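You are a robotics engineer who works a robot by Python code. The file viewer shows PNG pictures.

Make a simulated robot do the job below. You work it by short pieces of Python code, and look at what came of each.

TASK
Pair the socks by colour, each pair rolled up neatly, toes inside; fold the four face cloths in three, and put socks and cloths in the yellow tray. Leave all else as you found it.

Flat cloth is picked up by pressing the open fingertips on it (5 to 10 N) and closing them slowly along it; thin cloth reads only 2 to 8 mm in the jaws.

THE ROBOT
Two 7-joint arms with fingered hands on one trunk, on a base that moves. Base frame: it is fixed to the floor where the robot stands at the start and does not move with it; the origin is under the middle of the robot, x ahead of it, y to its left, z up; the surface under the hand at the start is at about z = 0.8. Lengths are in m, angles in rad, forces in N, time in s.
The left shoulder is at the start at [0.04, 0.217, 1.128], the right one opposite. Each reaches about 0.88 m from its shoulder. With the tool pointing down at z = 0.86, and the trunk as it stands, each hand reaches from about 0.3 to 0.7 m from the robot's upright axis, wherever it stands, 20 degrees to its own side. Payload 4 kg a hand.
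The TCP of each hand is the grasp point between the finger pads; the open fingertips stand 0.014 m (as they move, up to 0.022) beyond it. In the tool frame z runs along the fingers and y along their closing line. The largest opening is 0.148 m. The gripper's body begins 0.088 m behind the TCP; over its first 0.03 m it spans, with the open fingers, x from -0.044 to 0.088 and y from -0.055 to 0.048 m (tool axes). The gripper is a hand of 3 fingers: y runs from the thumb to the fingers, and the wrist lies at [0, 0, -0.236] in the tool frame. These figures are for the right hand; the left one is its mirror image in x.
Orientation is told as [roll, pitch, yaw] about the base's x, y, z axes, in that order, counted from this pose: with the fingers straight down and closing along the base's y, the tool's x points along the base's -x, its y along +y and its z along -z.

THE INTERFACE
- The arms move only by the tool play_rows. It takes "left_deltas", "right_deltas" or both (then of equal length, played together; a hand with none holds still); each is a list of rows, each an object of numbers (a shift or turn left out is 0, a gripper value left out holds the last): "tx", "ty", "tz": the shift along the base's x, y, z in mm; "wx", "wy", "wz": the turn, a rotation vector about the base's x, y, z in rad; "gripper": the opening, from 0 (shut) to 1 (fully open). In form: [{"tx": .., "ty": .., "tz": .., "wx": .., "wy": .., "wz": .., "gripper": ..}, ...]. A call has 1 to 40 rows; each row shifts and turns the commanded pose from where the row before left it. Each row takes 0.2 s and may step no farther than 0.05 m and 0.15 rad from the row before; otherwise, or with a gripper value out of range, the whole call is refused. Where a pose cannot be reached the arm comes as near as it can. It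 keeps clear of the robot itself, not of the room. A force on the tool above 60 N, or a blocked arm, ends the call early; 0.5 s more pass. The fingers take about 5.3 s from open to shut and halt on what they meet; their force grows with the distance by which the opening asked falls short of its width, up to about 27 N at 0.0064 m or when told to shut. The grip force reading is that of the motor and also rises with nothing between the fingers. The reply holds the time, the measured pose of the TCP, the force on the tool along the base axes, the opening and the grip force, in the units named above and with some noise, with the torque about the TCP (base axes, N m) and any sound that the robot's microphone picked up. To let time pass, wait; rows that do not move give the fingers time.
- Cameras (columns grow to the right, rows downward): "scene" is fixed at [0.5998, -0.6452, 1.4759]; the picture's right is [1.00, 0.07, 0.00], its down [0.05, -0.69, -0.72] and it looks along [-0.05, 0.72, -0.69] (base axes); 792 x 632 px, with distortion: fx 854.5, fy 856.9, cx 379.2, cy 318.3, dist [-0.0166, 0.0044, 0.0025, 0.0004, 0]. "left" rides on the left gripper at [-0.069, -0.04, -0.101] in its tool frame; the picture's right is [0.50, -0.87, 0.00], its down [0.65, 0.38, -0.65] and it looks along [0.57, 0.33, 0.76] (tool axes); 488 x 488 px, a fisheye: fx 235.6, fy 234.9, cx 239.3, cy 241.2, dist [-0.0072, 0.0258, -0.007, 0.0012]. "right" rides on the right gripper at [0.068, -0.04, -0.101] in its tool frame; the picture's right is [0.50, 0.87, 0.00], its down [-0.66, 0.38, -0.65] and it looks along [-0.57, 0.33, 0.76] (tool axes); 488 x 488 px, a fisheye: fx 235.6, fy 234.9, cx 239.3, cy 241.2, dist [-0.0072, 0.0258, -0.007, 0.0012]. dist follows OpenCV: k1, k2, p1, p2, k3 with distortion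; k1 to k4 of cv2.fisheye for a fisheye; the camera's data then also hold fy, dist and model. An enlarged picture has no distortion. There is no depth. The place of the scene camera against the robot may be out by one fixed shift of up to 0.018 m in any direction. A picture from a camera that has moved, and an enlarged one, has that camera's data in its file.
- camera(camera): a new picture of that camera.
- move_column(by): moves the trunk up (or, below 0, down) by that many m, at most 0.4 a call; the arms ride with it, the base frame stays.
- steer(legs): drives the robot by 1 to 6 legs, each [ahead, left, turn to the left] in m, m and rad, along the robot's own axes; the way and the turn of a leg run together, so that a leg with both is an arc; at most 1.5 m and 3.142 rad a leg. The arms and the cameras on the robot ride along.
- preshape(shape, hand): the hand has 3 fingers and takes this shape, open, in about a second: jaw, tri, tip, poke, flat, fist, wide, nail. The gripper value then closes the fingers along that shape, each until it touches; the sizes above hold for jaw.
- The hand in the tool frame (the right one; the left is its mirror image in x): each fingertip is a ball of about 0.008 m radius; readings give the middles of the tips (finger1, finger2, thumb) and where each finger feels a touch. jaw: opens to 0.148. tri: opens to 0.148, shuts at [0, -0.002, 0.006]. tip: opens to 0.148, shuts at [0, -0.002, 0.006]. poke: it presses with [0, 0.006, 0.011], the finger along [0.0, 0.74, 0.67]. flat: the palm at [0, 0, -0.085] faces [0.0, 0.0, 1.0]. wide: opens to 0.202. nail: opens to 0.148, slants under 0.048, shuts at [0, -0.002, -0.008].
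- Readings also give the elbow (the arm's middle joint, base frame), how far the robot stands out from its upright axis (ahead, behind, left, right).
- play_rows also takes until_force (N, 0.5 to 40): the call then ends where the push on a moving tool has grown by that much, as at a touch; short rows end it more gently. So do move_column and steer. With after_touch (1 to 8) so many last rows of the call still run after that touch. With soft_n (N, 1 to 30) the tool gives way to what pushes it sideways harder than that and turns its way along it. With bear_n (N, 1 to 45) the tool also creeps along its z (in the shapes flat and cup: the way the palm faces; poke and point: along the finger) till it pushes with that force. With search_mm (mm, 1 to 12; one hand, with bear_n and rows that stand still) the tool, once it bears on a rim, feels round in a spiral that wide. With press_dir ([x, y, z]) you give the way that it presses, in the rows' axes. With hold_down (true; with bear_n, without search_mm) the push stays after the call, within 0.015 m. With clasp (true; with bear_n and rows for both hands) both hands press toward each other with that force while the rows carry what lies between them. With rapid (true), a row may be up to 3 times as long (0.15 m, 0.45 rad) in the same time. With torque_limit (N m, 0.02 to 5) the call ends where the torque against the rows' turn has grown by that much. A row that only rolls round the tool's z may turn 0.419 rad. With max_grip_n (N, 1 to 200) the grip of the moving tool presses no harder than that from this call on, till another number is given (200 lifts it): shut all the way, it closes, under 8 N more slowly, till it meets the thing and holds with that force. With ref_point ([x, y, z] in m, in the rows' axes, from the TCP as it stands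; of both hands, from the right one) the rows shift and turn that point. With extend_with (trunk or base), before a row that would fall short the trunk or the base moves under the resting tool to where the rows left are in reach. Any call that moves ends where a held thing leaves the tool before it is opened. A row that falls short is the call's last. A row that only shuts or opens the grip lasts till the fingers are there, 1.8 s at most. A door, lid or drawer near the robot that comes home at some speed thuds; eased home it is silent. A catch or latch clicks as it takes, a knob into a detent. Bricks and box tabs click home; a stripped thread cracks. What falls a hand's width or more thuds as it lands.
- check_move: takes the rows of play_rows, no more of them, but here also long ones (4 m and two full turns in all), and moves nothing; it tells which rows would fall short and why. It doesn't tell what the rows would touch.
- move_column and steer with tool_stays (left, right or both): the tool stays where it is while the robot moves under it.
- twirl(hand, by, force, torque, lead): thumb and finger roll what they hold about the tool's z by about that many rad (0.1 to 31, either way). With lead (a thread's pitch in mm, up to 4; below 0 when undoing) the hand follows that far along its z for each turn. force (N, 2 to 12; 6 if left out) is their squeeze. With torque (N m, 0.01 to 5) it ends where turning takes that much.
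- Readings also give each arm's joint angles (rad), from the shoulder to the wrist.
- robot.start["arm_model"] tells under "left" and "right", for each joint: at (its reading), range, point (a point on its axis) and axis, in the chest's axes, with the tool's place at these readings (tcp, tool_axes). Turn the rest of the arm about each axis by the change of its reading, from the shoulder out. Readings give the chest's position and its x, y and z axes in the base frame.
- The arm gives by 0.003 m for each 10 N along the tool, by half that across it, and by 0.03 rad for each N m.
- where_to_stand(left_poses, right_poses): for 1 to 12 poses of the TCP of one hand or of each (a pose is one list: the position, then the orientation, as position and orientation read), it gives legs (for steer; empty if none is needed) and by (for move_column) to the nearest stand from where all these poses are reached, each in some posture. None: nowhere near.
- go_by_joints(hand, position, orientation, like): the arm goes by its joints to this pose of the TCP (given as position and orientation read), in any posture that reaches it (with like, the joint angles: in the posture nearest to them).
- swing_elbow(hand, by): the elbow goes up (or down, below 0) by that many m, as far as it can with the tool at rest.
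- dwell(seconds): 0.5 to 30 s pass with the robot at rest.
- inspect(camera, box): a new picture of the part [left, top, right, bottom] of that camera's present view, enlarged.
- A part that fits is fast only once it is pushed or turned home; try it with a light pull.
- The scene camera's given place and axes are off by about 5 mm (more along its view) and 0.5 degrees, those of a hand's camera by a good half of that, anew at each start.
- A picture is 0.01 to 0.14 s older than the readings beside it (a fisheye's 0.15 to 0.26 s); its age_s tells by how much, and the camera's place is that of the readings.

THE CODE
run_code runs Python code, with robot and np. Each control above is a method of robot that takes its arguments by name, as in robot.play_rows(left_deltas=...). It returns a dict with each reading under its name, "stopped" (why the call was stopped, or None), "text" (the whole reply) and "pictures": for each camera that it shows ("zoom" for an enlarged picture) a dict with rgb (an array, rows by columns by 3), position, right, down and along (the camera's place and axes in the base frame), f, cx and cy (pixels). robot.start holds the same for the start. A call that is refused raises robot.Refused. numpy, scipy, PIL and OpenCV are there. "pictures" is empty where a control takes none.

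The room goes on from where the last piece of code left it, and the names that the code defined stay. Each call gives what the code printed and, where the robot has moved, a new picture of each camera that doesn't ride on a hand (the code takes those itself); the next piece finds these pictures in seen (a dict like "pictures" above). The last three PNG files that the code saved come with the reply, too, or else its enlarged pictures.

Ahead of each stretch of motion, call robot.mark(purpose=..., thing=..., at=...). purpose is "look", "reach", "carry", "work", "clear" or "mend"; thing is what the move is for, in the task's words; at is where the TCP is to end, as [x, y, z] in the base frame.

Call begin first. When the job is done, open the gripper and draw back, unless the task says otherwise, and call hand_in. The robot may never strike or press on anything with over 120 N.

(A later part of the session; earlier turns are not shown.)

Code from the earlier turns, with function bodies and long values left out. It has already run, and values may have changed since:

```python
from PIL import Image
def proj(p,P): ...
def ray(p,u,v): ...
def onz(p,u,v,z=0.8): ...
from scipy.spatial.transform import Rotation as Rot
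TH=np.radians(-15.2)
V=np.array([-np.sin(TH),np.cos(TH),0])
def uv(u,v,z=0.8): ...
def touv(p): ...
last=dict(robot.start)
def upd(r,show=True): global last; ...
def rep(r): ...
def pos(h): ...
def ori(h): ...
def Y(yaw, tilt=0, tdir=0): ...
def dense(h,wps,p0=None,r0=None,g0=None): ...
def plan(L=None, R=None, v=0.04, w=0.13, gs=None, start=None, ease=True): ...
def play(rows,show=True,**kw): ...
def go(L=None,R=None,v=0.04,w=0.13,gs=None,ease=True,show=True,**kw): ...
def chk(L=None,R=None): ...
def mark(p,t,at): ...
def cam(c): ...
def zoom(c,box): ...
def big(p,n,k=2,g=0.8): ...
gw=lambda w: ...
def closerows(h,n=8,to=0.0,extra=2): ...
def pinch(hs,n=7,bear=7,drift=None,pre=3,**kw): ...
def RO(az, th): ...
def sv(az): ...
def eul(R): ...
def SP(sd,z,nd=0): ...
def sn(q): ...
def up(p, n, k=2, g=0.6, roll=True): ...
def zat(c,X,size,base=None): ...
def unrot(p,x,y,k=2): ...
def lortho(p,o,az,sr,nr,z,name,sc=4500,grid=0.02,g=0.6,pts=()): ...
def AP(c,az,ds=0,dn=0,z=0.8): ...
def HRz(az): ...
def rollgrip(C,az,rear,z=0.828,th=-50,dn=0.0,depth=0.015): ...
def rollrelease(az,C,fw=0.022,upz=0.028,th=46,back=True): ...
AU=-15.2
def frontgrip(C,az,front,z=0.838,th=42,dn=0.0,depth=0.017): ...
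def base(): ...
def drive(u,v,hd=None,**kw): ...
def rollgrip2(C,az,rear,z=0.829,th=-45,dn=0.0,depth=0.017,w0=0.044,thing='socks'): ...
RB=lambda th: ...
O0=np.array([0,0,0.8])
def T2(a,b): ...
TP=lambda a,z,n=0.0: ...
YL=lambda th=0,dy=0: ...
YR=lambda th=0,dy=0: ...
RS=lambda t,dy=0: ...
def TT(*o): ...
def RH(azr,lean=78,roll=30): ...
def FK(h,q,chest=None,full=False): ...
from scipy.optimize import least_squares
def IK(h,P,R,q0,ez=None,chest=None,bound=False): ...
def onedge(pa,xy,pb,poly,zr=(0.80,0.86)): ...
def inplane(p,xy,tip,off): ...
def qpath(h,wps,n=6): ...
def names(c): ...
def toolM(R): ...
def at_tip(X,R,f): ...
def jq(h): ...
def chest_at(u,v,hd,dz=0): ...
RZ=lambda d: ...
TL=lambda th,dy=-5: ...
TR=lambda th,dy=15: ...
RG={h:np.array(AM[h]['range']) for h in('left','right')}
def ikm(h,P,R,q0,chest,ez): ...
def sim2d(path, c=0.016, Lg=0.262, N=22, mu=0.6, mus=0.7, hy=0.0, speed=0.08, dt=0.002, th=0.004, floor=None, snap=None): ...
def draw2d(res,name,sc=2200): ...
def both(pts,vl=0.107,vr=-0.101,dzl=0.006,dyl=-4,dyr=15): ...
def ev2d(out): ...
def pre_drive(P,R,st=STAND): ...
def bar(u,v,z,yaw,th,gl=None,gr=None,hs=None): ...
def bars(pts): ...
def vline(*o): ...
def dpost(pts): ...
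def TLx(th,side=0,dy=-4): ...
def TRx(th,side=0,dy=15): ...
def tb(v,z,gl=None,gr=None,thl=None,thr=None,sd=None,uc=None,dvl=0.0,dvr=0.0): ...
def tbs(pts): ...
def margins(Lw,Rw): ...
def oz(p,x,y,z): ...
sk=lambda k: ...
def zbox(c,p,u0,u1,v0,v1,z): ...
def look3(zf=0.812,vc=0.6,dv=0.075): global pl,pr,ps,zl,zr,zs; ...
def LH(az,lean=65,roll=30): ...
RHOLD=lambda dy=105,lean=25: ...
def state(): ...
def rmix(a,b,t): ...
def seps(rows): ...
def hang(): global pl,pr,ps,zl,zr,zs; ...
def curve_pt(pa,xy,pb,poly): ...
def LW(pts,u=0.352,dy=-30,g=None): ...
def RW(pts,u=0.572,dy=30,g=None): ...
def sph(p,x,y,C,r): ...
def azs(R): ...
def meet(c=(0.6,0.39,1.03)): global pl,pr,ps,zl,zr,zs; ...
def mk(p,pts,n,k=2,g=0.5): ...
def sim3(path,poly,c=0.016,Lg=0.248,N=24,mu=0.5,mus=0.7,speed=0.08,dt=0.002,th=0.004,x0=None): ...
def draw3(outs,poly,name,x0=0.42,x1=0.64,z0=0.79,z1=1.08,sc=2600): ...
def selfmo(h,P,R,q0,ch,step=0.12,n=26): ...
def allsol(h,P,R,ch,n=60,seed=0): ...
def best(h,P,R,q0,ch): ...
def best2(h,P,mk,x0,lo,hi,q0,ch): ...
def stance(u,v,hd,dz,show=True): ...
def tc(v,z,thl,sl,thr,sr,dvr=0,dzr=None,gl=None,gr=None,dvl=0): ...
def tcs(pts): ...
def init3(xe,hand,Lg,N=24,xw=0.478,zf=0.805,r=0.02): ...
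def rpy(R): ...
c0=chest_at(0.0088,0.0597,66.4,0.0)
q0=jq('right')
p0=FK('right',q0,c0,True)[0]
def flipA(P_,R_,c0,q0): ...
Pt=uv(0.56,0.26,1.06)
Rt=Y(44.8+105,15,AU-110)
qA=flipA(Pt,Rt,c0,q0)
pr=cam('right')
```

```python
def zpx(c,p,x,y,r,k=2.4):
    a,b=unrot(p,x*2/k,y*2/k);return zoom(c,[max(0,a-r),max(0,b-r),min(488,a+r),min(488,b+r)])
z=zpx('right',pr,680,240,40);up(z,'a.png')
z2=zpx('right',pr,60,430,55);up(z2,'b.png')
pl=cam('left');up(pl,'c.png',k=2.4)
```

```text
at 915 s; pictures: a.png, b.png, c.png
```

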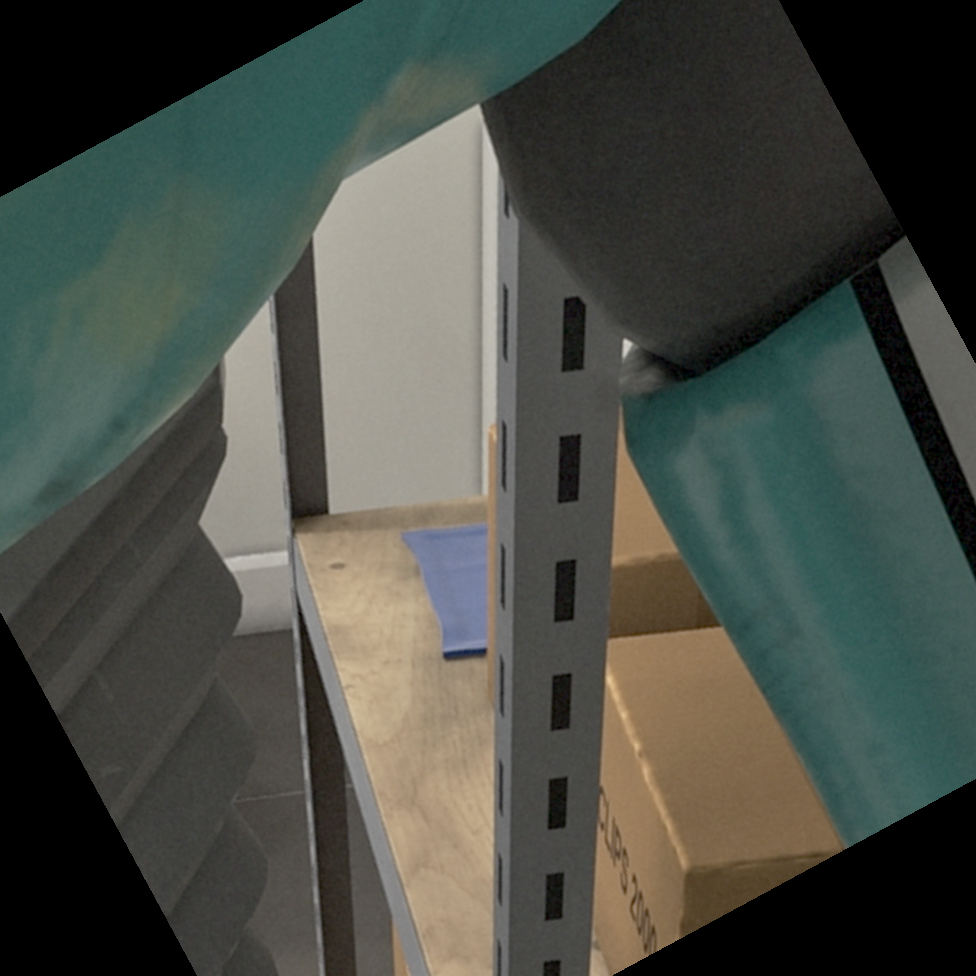

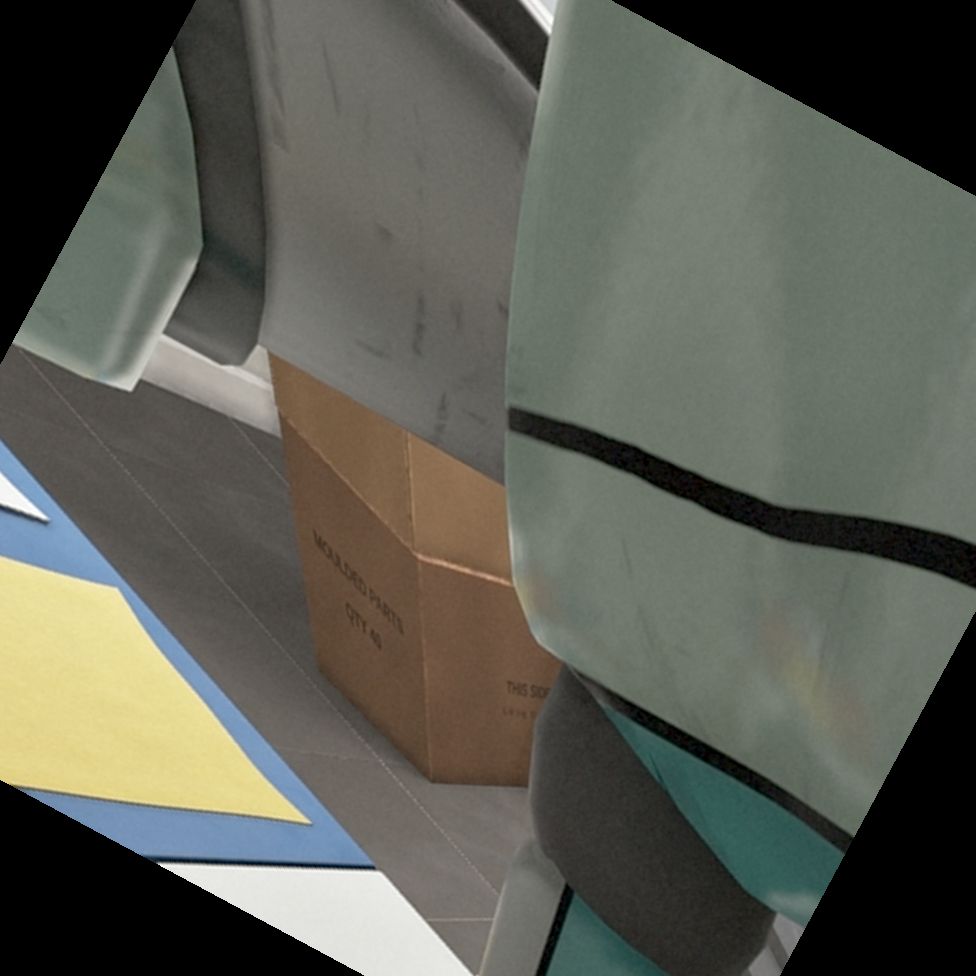

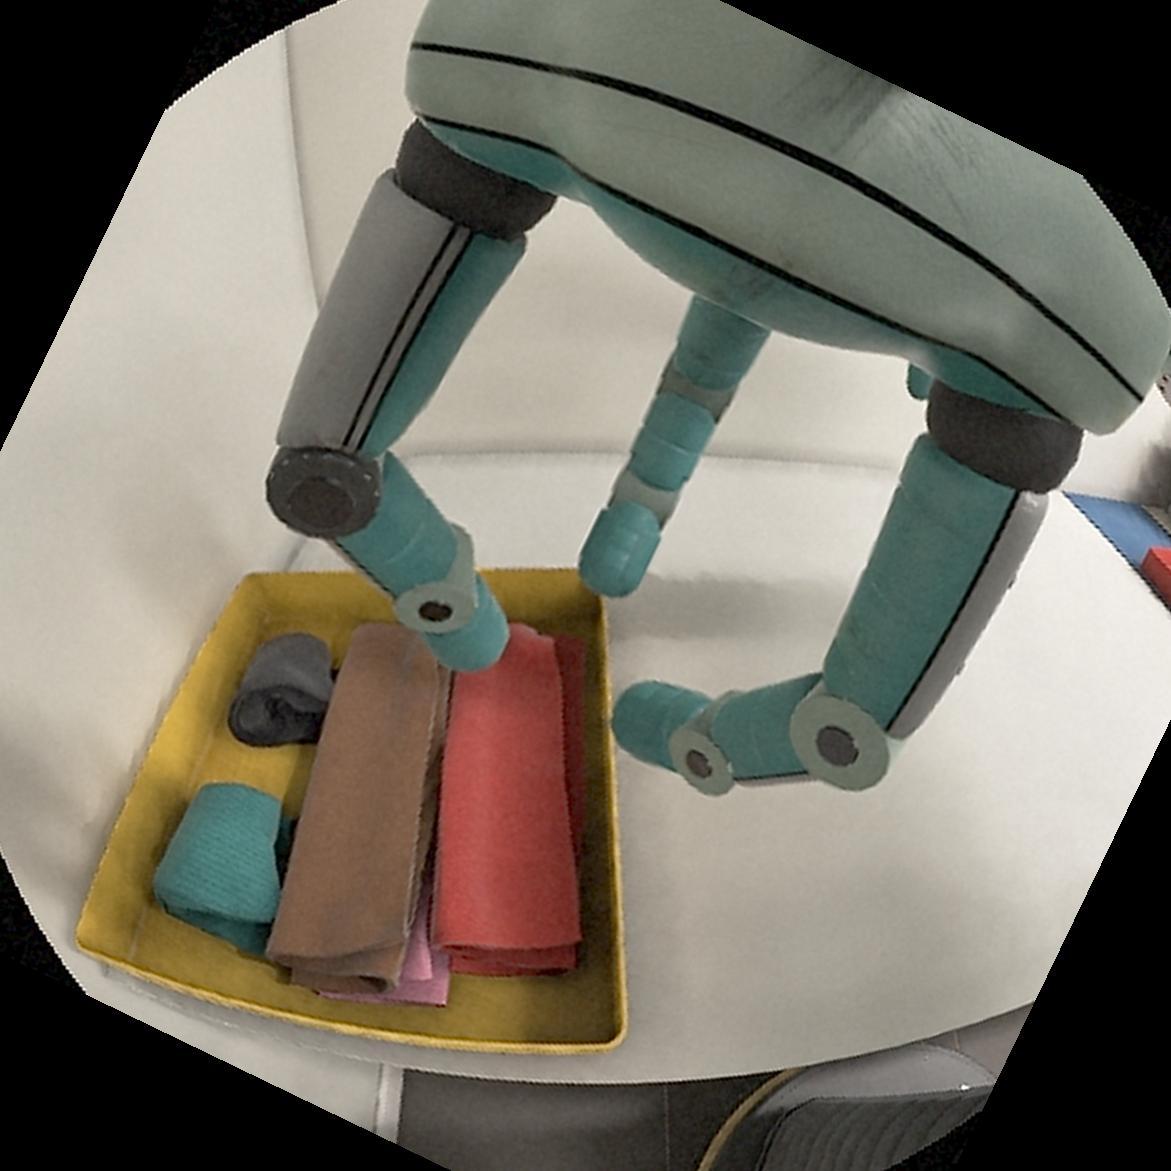

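```python
zz=z
def zin(c,pz,base,x,y,r):
    a,b=unrot(pz,x,y);d=ray(pz,a,b);q=proj(base,np.array([np.asarray(pz['position'])+d]))[0];return zoom(c,[q[0]-r,q[1]-r,q[0]+r,q[1]+r])
z6=zin('right',zz,pr,450,600,16);up(z6,'a.png')
for name,x,y in(('board far corner',296,520),('cloth far',402,533),('cloth near top',443,650),('cloth near bot',444,659),('board near',420,975)):
    a,b=unrot(zz,x,y);d=ray(zz,a,b);o=np.asarray(zz['position']);t=(0.415-touv(o)[1])/(d@V)
    print(name,'on v=.415',touv(o+t*d).round(3),[touv(onz(zz,a,b,h)).round(3) for h in(0.55,0.6,0.65)])
for x,y in((318,665),(432,782),(530,785)):
    print('box',touv(onz(z2,*unrot(z2,x,y),0.0)).round(2))
```

```text
board far corner on v=.415 [-1.133  0.415  0.59 ] [array([-1.253,  0.426,  0.55 ]), array([-1.101,  0.412,  0.6  ]), array([-0.95 ,  0.398,  0.65 ])]
cloth far on v=.415 [-0.502  0.415  0.785] [array([-1.193,  0.514,  0.55 ]), array([-1.046,  0.493,  0.6  ]), array([-0.899,  0.472,  0.65 ])]
cloth near top on v=.415 [-0.368  0.415  0.778] [array([-0.95 ,  0.509,  0.55 ]), array([-0.823,  0.488,  0.6  ]), array([-0.695,  0.468,  0.65 ])]
cloth near bot on v=.415 [-0.366  0.415  0.775] [array([-0.934,  0.507,  0.55 ]), array([-0.808,  0.487,  0.6  ]), array([-0.682,  0.466,  0.65 ])]
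board near on v=.415 [-0.488  0.415  0.545] [array([-0.479,  0.414,  0.55 ]), array([-0.39 ,  0.401,  0.6  ]), array([-0.3  ,  0.388,  0.65 ])]
box [-0.88 -2.5   0.  ]
box [-0.92 -2.04  0.  ]
box [-1.31 -2.08  0.  ]
at 915 s; pictures: a.png
```

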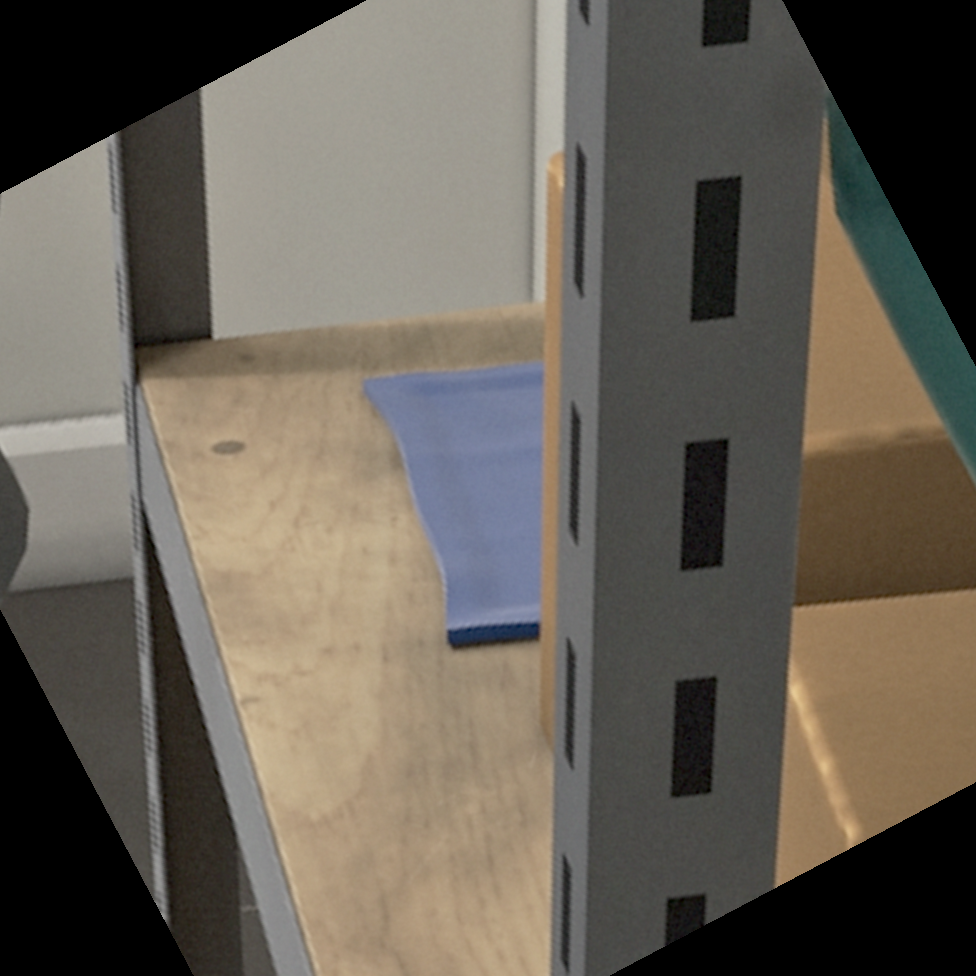

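```python
pS=robot.start['pictures']['left'];up(pS,'a.png',k=3.2,g=0.5)
print(touv(pS['position']))
a=lortho(pS,O0,AU,(-2.6,0.3),(-1.2,0.9),0.0,'b.png',sc=450,grid=0.2,g=0.5)
z=zpx('right',pr,700,330,75);up(z,'c.png',k=2.4)
```

```text
[0.5546 0.3697 1.1018]
at 915 s; pictures: a.png, b.png, c.png
```

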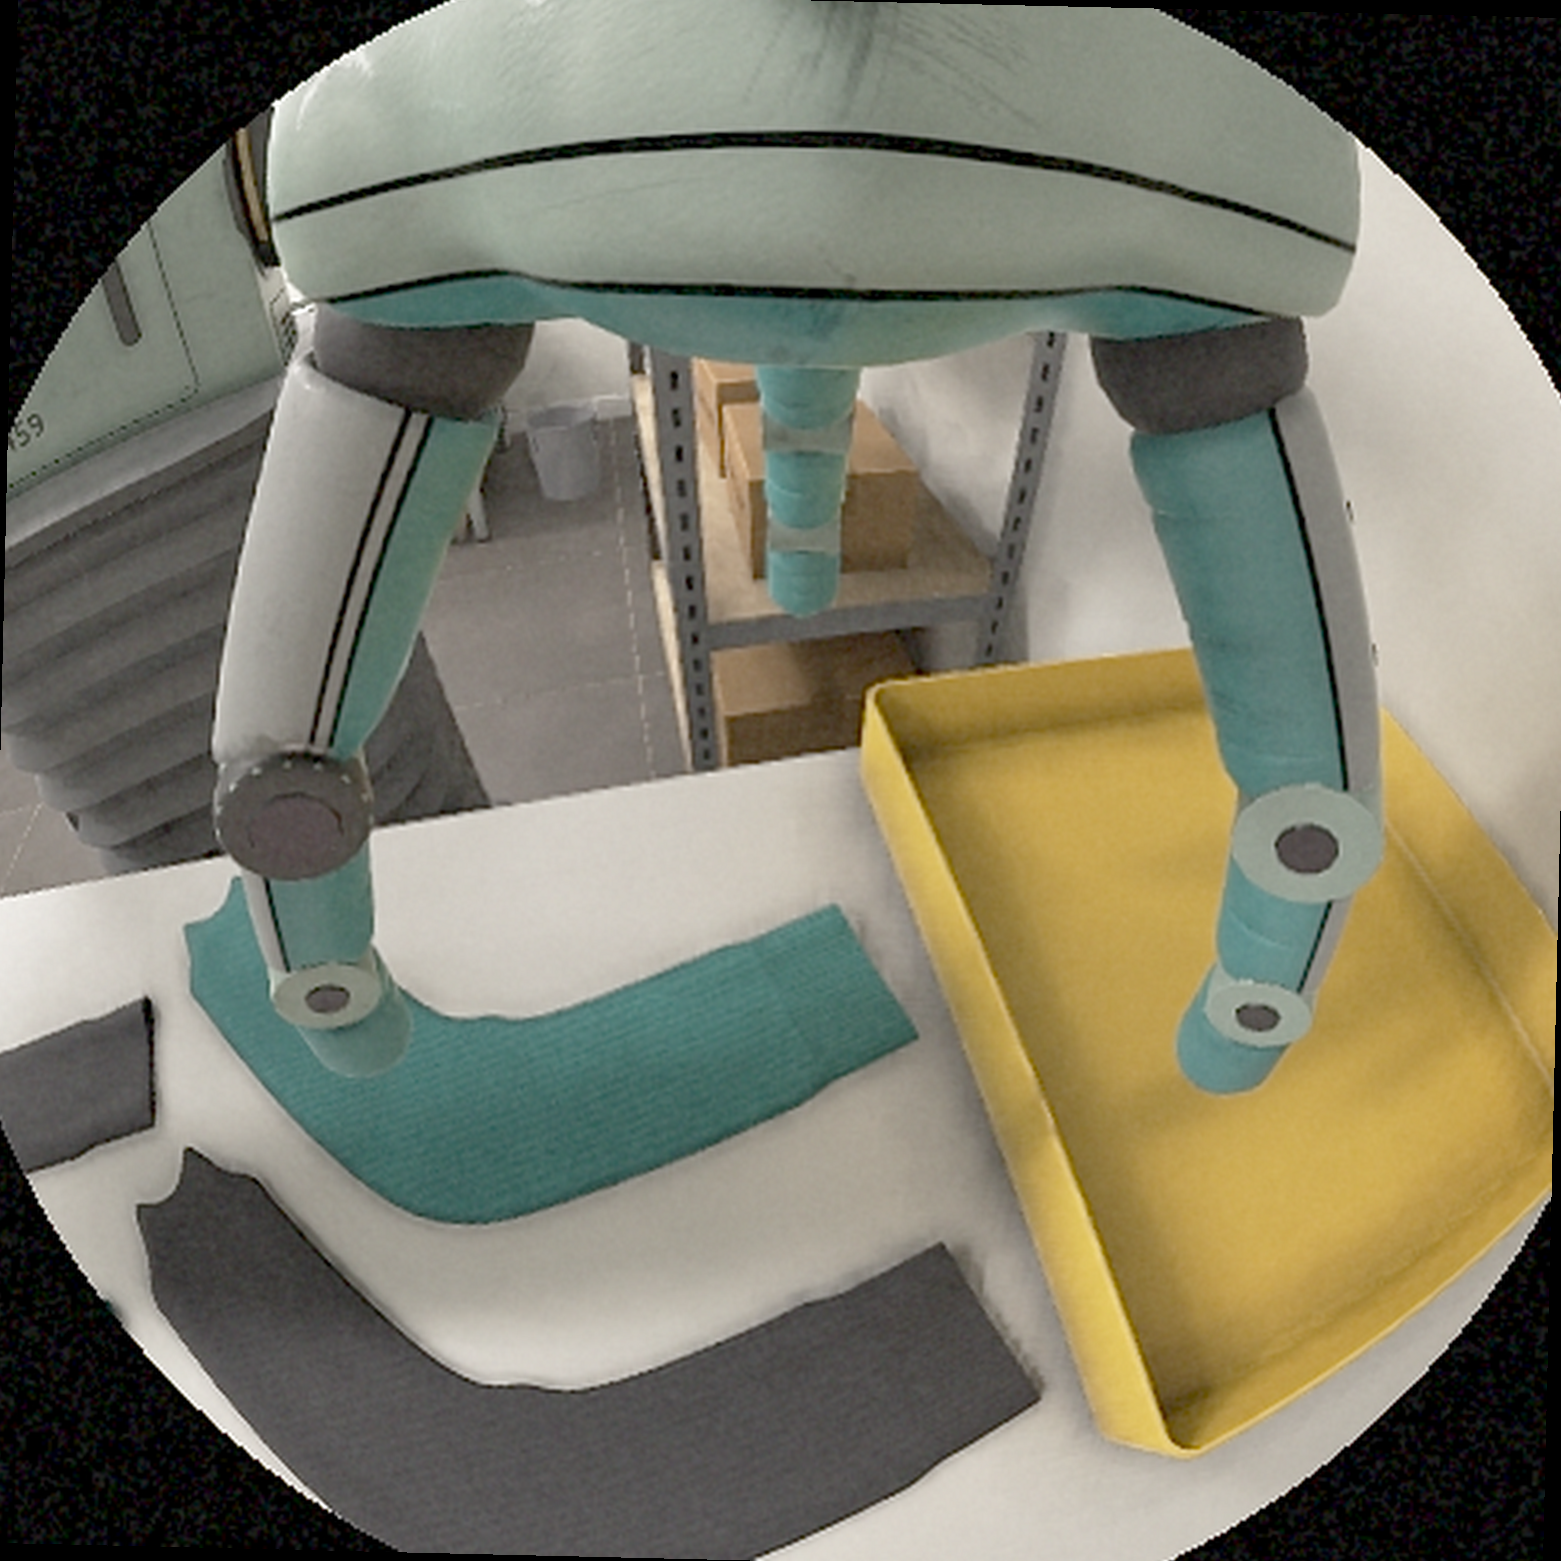

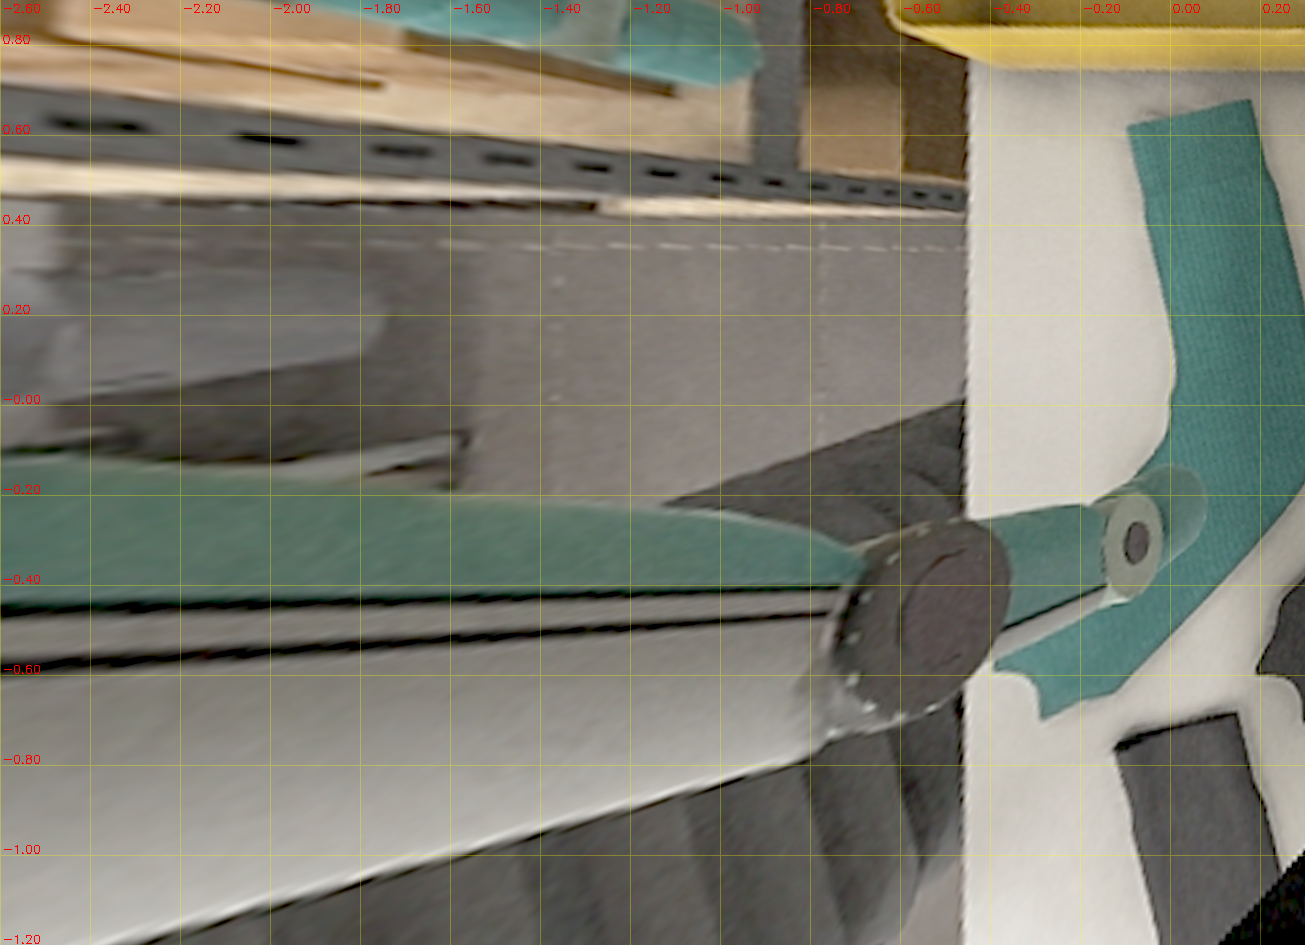

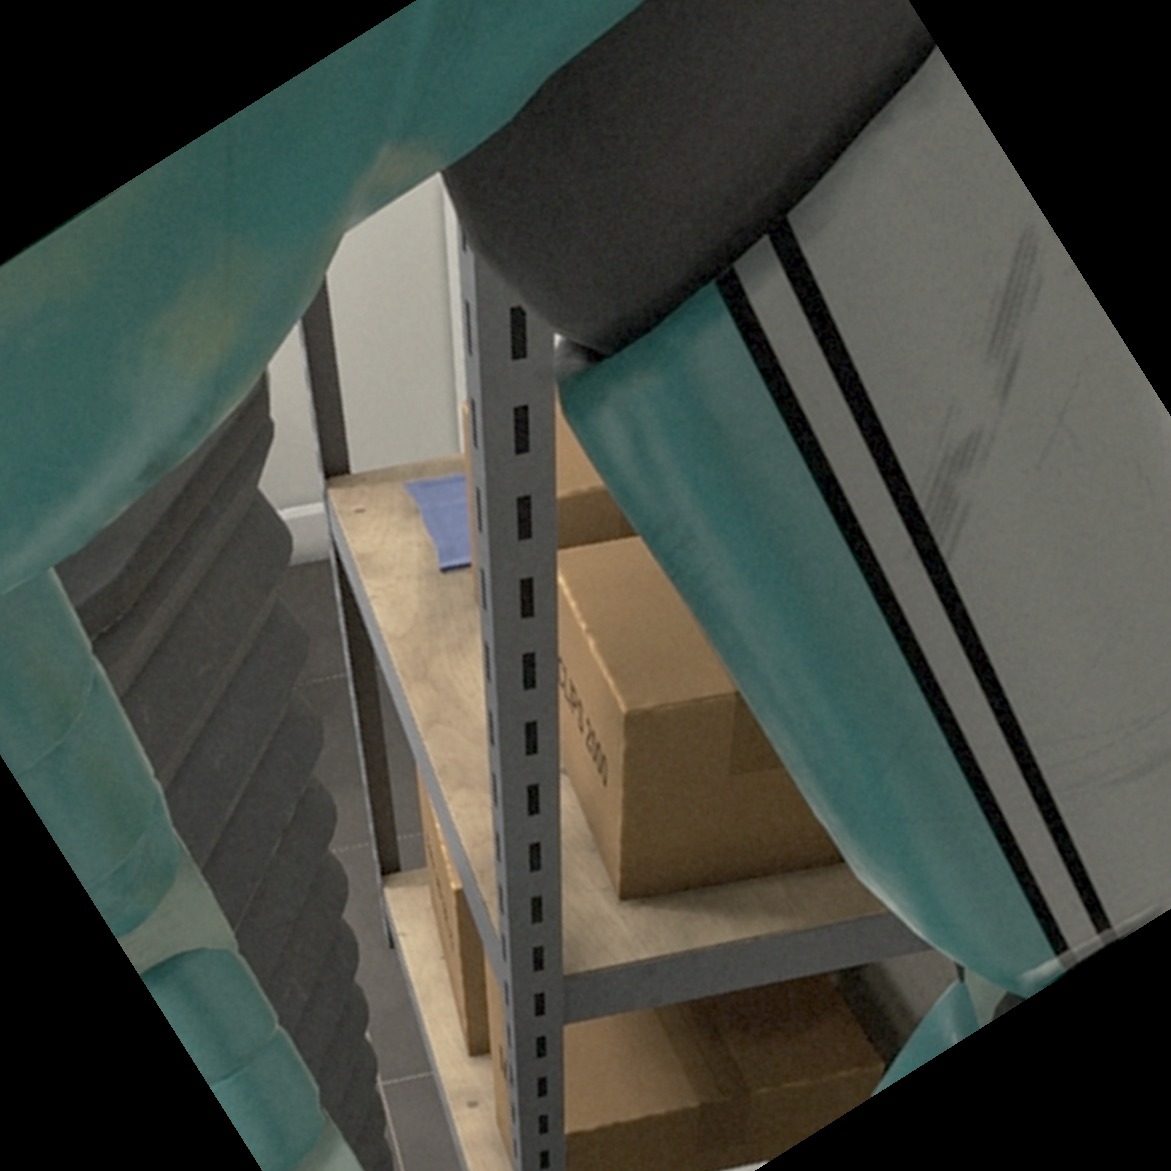

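```python
print(last['stands out'])
def legs_to(W):
    b=base().copy();L=[]
    for u,v,hd in W:
        t=uv(u,v,0);d=t[:2]-b[:2];turn=TH+np.radians(hd)-b[2];a=b[2]+turn/2;k=1 if abs(turn)<1e-3 else (turn/2)/np.sin(turn/2)
        L.append([float(k*(d[0]*np.cos(a)+d[1]*np.sin(a))),float(k*(-d[0]*np.sin(a)+d[1]*np.cos(a))),float(turn)]);b=np.r_[t[:2],b[2]+turn]
    return L
def sweep(L):
    b=base().copy();o=[]
    c,s_=np.cos(b[2]),np.sin(b[2]);Rm=np.array([[c,-s_],[s_,c]])
    P=[]
    for h in('left','right'):
        p,a,pts=FK(h,jq(h),None,True);pts=list(pts[1:])+[p]
        for A_,B_ in zip(pts[:-1],pts[1:]): P+=[A_+t*(B_-A_) for t in np.linspace(0,1,6)]
    loc=(np.array(P)[:,:2]-b[:2])@Rm
    for ah,lf,tn in L:
        for i in range(20):
            a=b[2]+tn/40;b=b+np.r_[np.array([[np.cos(a),-np.sin(a)],[np.sin(a),np.cos(a)]])@[ah,lf]/20,tn/20]
            W=loc@np.array([[np.cos(b[2]),-np.sin(b[2])],[np.sin(b[2]),np.cos(b[2])]]).T+b[:2];W=np.array([touv([*w,0])[:2] for w in W])
            o.append((np.hypot(np.maximum(W[:,0]+0.11,0),np.maximum(0.415-W[:,1],0)).min(),*touv([*b[:2],0])[:2]))
    return np.array(o)
L=legs_to([(-0.12,-0.24,72),(-0.93,-0.26,90)]);print(np.round(L,3));print(sweep(L)[::3].round(3))
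```

```text
[0.58, 0.28, 0.28, 0.64]
[[-0.326  0.014  0.098]
 [-0.147  0.8    0.314]]
[[ 0.119  0.002  0.045]
 [ 0.132 -0.019  0.001]
 [ 0.144 -0.04  -0.044]
 [ 0.164 -0.059 -0.089]
 [ 0.195 -0.078 -0.134]
 [ 0.233 -0.097 -0.179]
 [ 0.272 -0.114 -0.225]
 [ 0.257 -0.201 -0.23 ]
 [ 0.18  -0.322 -0.221]
 [ 0.146 -0.444 -0.217]
 [ 0.136 -0.566 -0.219]
 [ 0.133 -0.688 -0.227]
 [ 0.137 -0.81  -0.241]
 [ 0.148 -0.93  -0.26 ]]
at 915 s; pictures: none, as the robot has not moved
```

```python
mark('reach','fourth face cloth',uv(-0.76,0.27,1.06))
r=upd(robot.steer(legs=L));print('base',touv([*base()[:2],0]),np.degrees(base()[2]-TH));state()
pl=cam('left');pr=cam('right');up(pl,'a.png',k=2.4);up(pr,'b.png',k=2.4)
```

```text
t=921.1 stop=None
 l p=[-0.6538, 0.457, 1.0581] o=[-0.24, 0.22, -2.83] F=[-1.0, 0.4, 0.1] w=0.0333 gf=0.1
 r p=[-0.4429, 0.2654, 1.0588] o=[-0.26, 0.02, 3.02] F=[1.1, 0.8, 0.8] w=0.0370 gf=0.0 | stops so far: 1
base [-0.9283 -0.267   0.    ] 89.7418091465201
L [-0.751  0.27   1.058] R [-0.497  0.14   1.059] post 0.322 [ 2.06 -0.23 -1.78  1.12 -1.81  1.65  1.44] [ 1.47  1.31 -0.85  2.02 -2.47  2.51 -0.45]
at 921 s; pictures: scene, a.png, b.png
```

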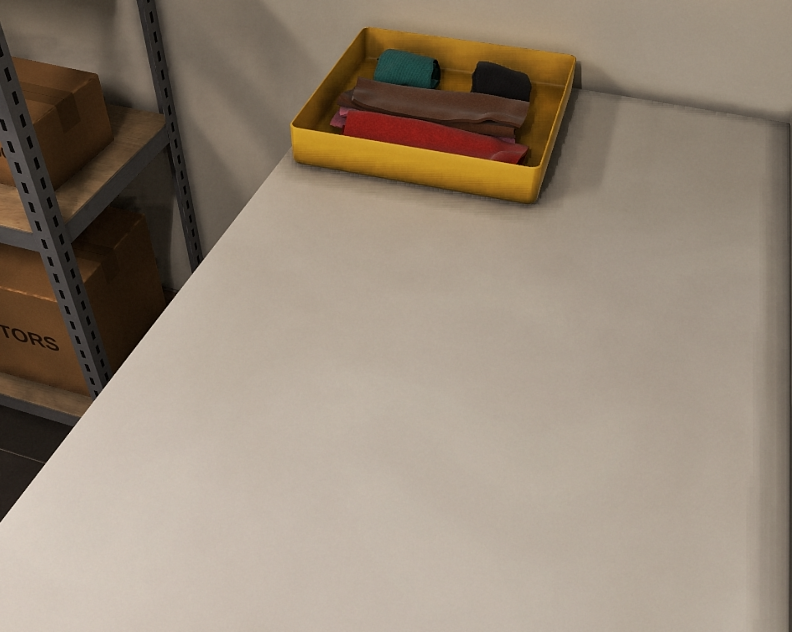

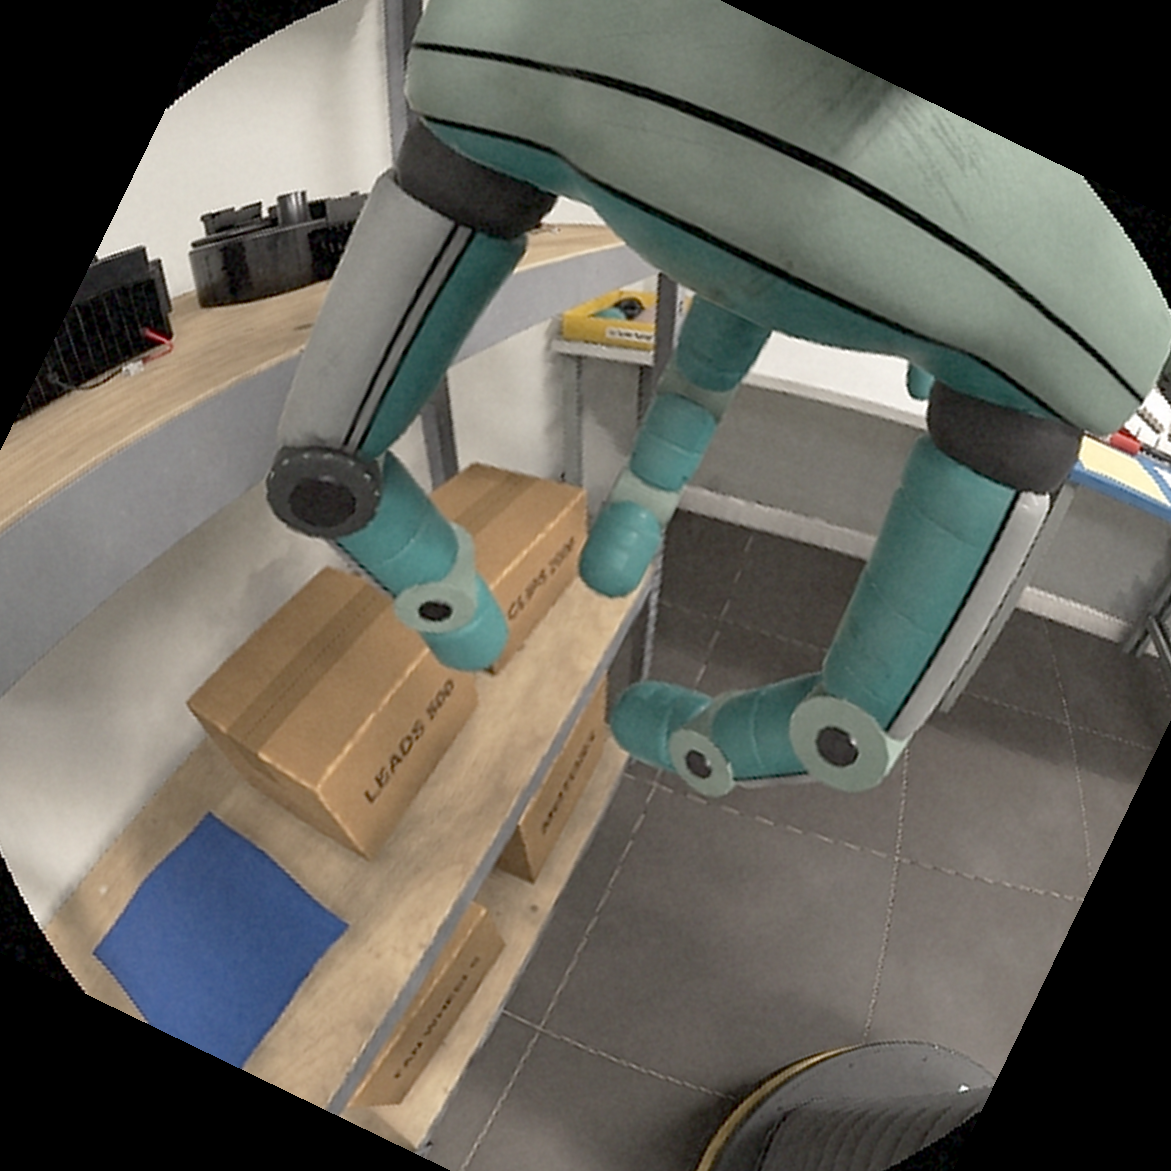

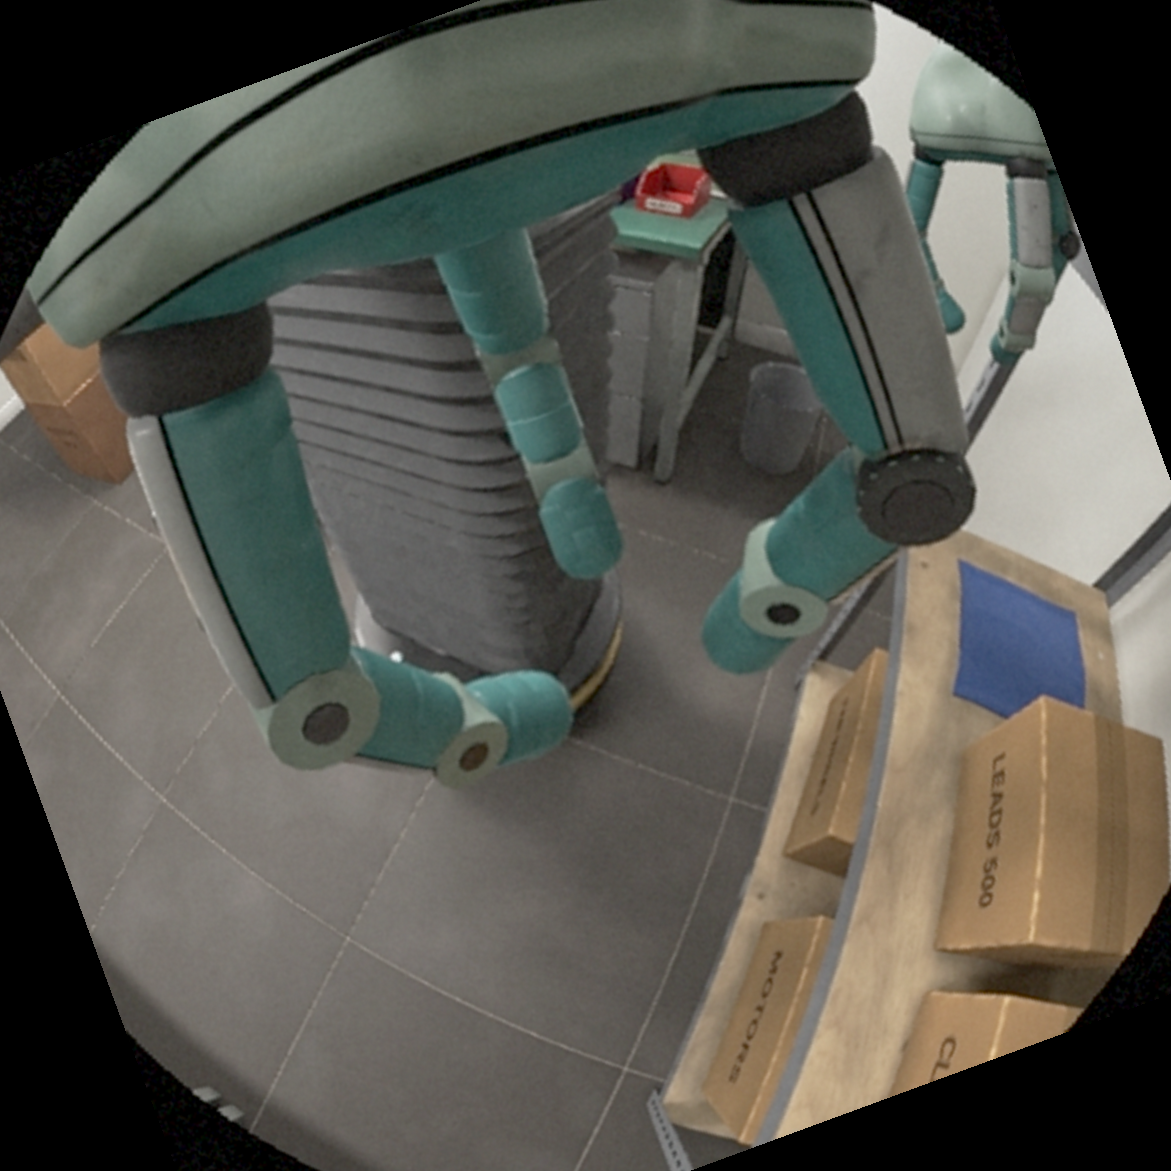

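```python
k=1/1.2
CR=TT((pl,349*k,927*k),(pr,954*k,694*k))
BL_=TT((pl,94*k,952*k),(pr,1076*k,615*k))
bx=TT((pl,369*k,858*k),(pr,965*k,757*k))
zl=zat('left',CR+uv(-0.05,0.06,0)-uv(0,0,0),0.3,pl);up(zl,'a.png',g=0.6)
zr=zat('right',CR+uv(-0.13,0.1,0)-uv(0,0,0),0.5,pr);up(zr,'b.png',g=0.6)
z6=zat('left',CR,0.1,pl);up(z6,'c.png',g=0.5)
print(touv(pl['position']),touv(pr['position']))
```

```text
[-0.8188  0.4963  0.6   ] [0.0028 0.0028] d 0.516
[-1.0422  0.7431  0.5967] [0.0016 0.0016] d 0.723
[-0.7423  0.5253  0.5919] [0.0027 0.0027] d 0.532
[-0.8352  0.231   1.149 ] [-0.433   0.1609  1.1683]
at 921 s; pictures: a.png, b.png, c.png
```

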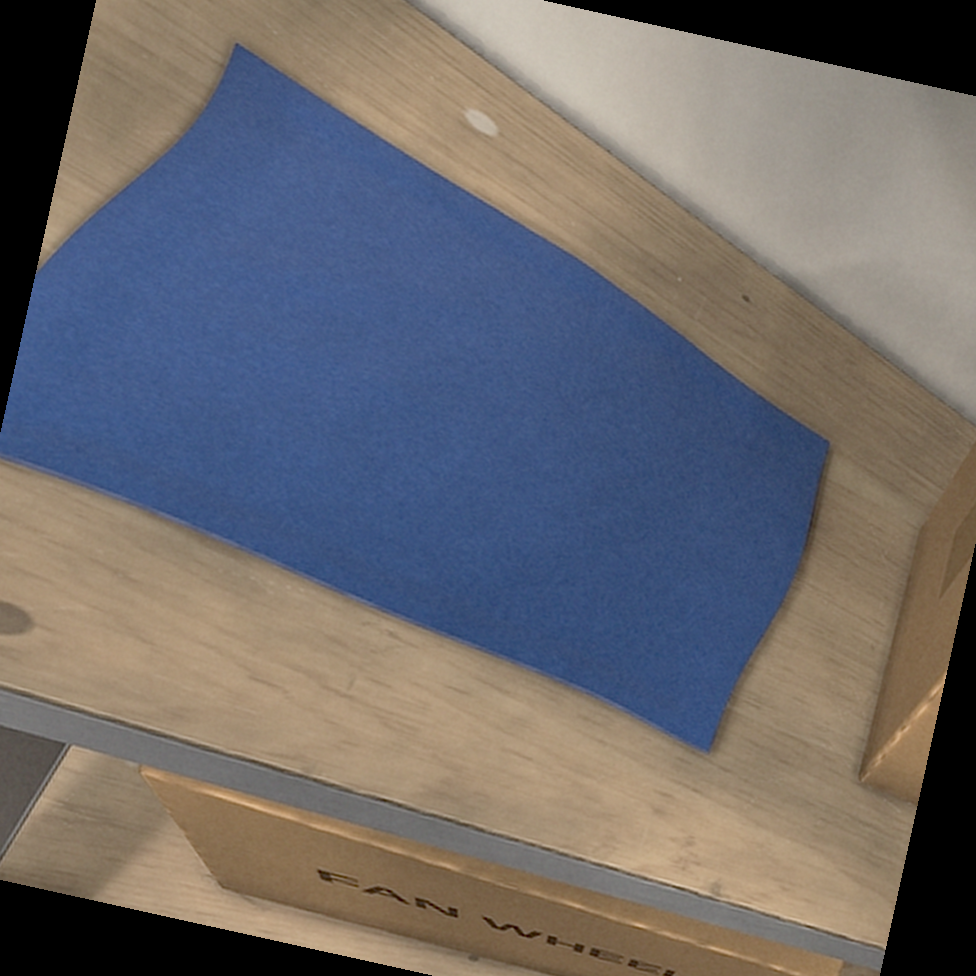

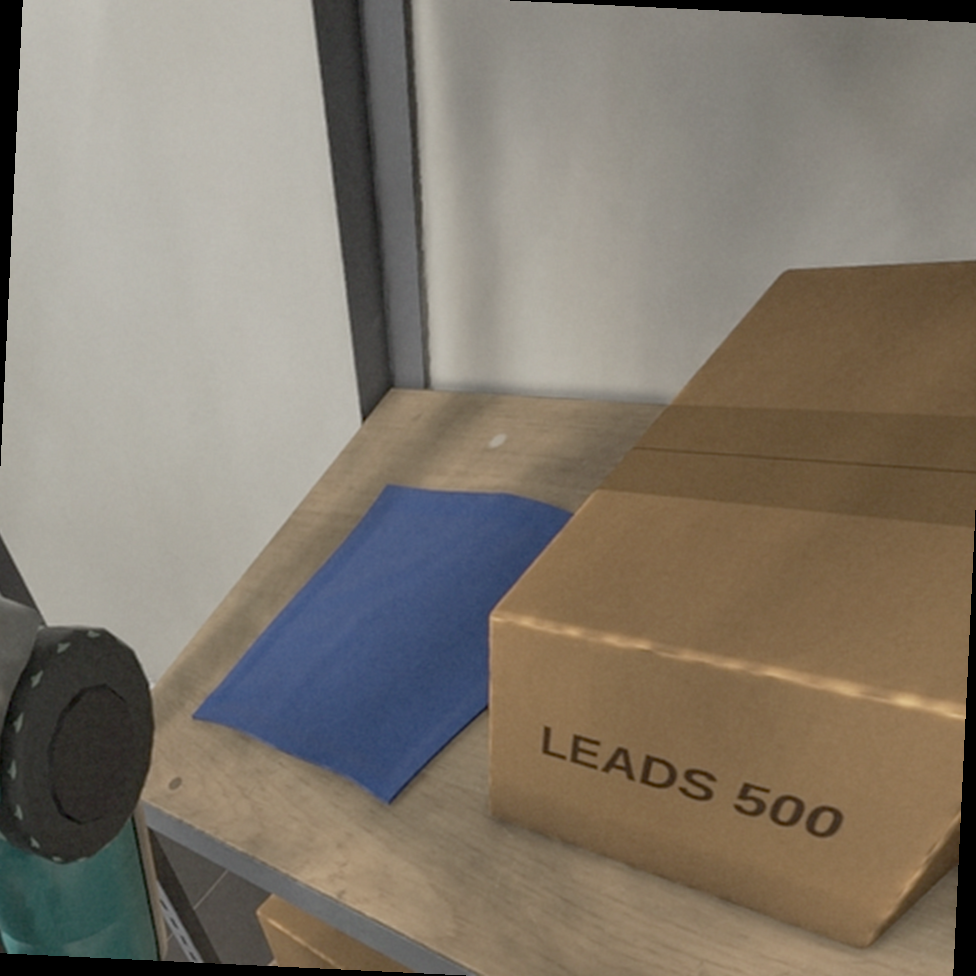

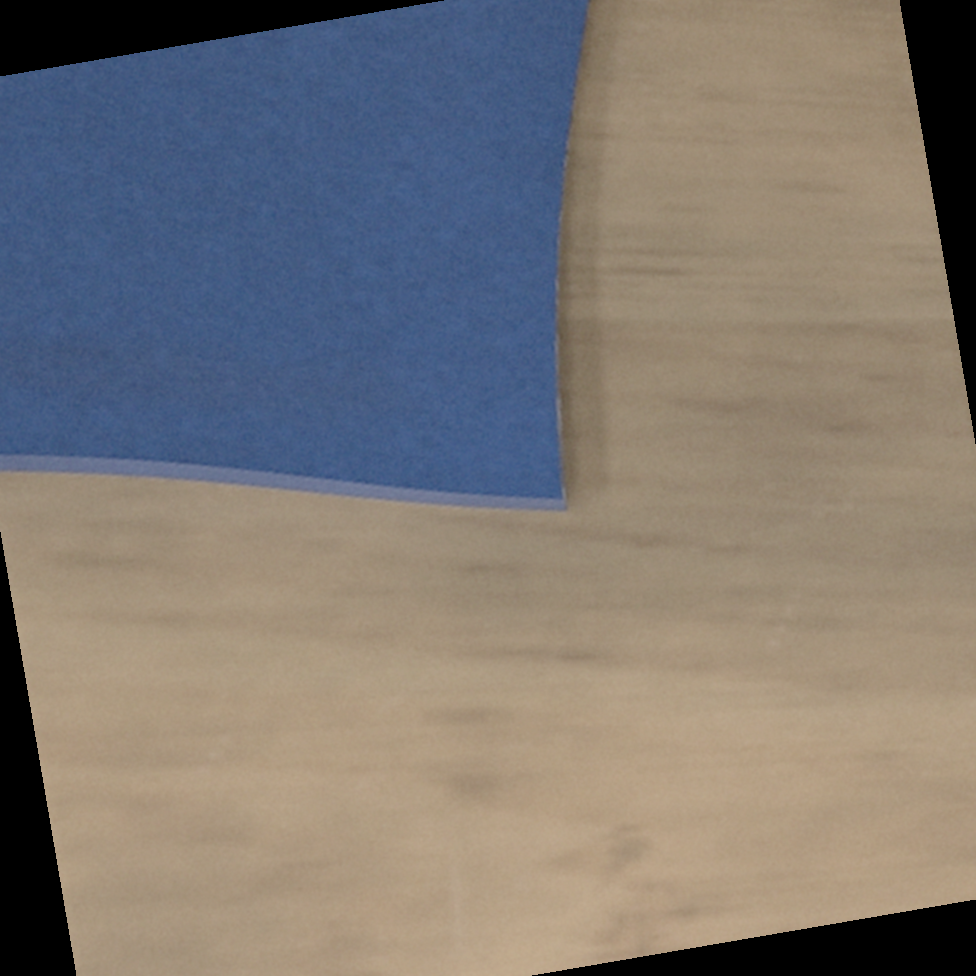

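```python
CR=TT((zl,710,749),(zr,390,799));BL_=TT((zl,237,44),(zr,387,486))
a=lortho(zl,O0,AU,(-1.16,-0.70),(0.38,0.82),0.598,None,sc=1600,grid=0.02);b=lortho(zr,O0,AU,(-1.16,-0.70),(0.38,0.82),0.598,None,sc=1600,grid=0.02)
Image.fromarray(np.hstack([a,b])).save('a.png')
z=zpx('right',pr,650,200,35);up(z,'b.png')
def onv(p,x,y,v):
    d=ray(p,x,y);o=np.asarray(p['position']);return touv(o+d*(v-touv(o)[1])/(d@V)).round(3)
for n,x,y in(('top',0,533),('top',150,445),('top',300,350),('top',560,258),('bot',0,695),('bot',240,492),('bot',500,340),('low top',420,945),('low top',600,660)):
    print(n,onv(pl,*unrot(pl,x*k,y*k),0.412))
print('box top',TT((pl,322*k,793*k),(pr,1045*k,697*k)))
```

```text
[-0.8168  0.4962  0.6047] [0.0016 0.0016] d 0.511
[-1.0436  0.739   0.6014] [0.0006 0.0006] d 0.717
top [-0.823  0.412  1.096]
top [-0.768  0.412  1.091]
top [-0.697  0.412  1.095]
top [-0.47   0.412  1.093]
bot [-0.852  0.412  1.057]
bot [-0.741  0.412  1.056]
bot [-0.552  0.412  1.054]
low top [-0.798  0.412  0.625]
low top [-0.378  0.412  0.59 ]
[-0.7431  0.5123  0.7575] [0.0061 0.0061] d 0.386
box top [-0.5827568   0.68925483  0.75753651]
at 921 s; pictures: a.png, b.png
```

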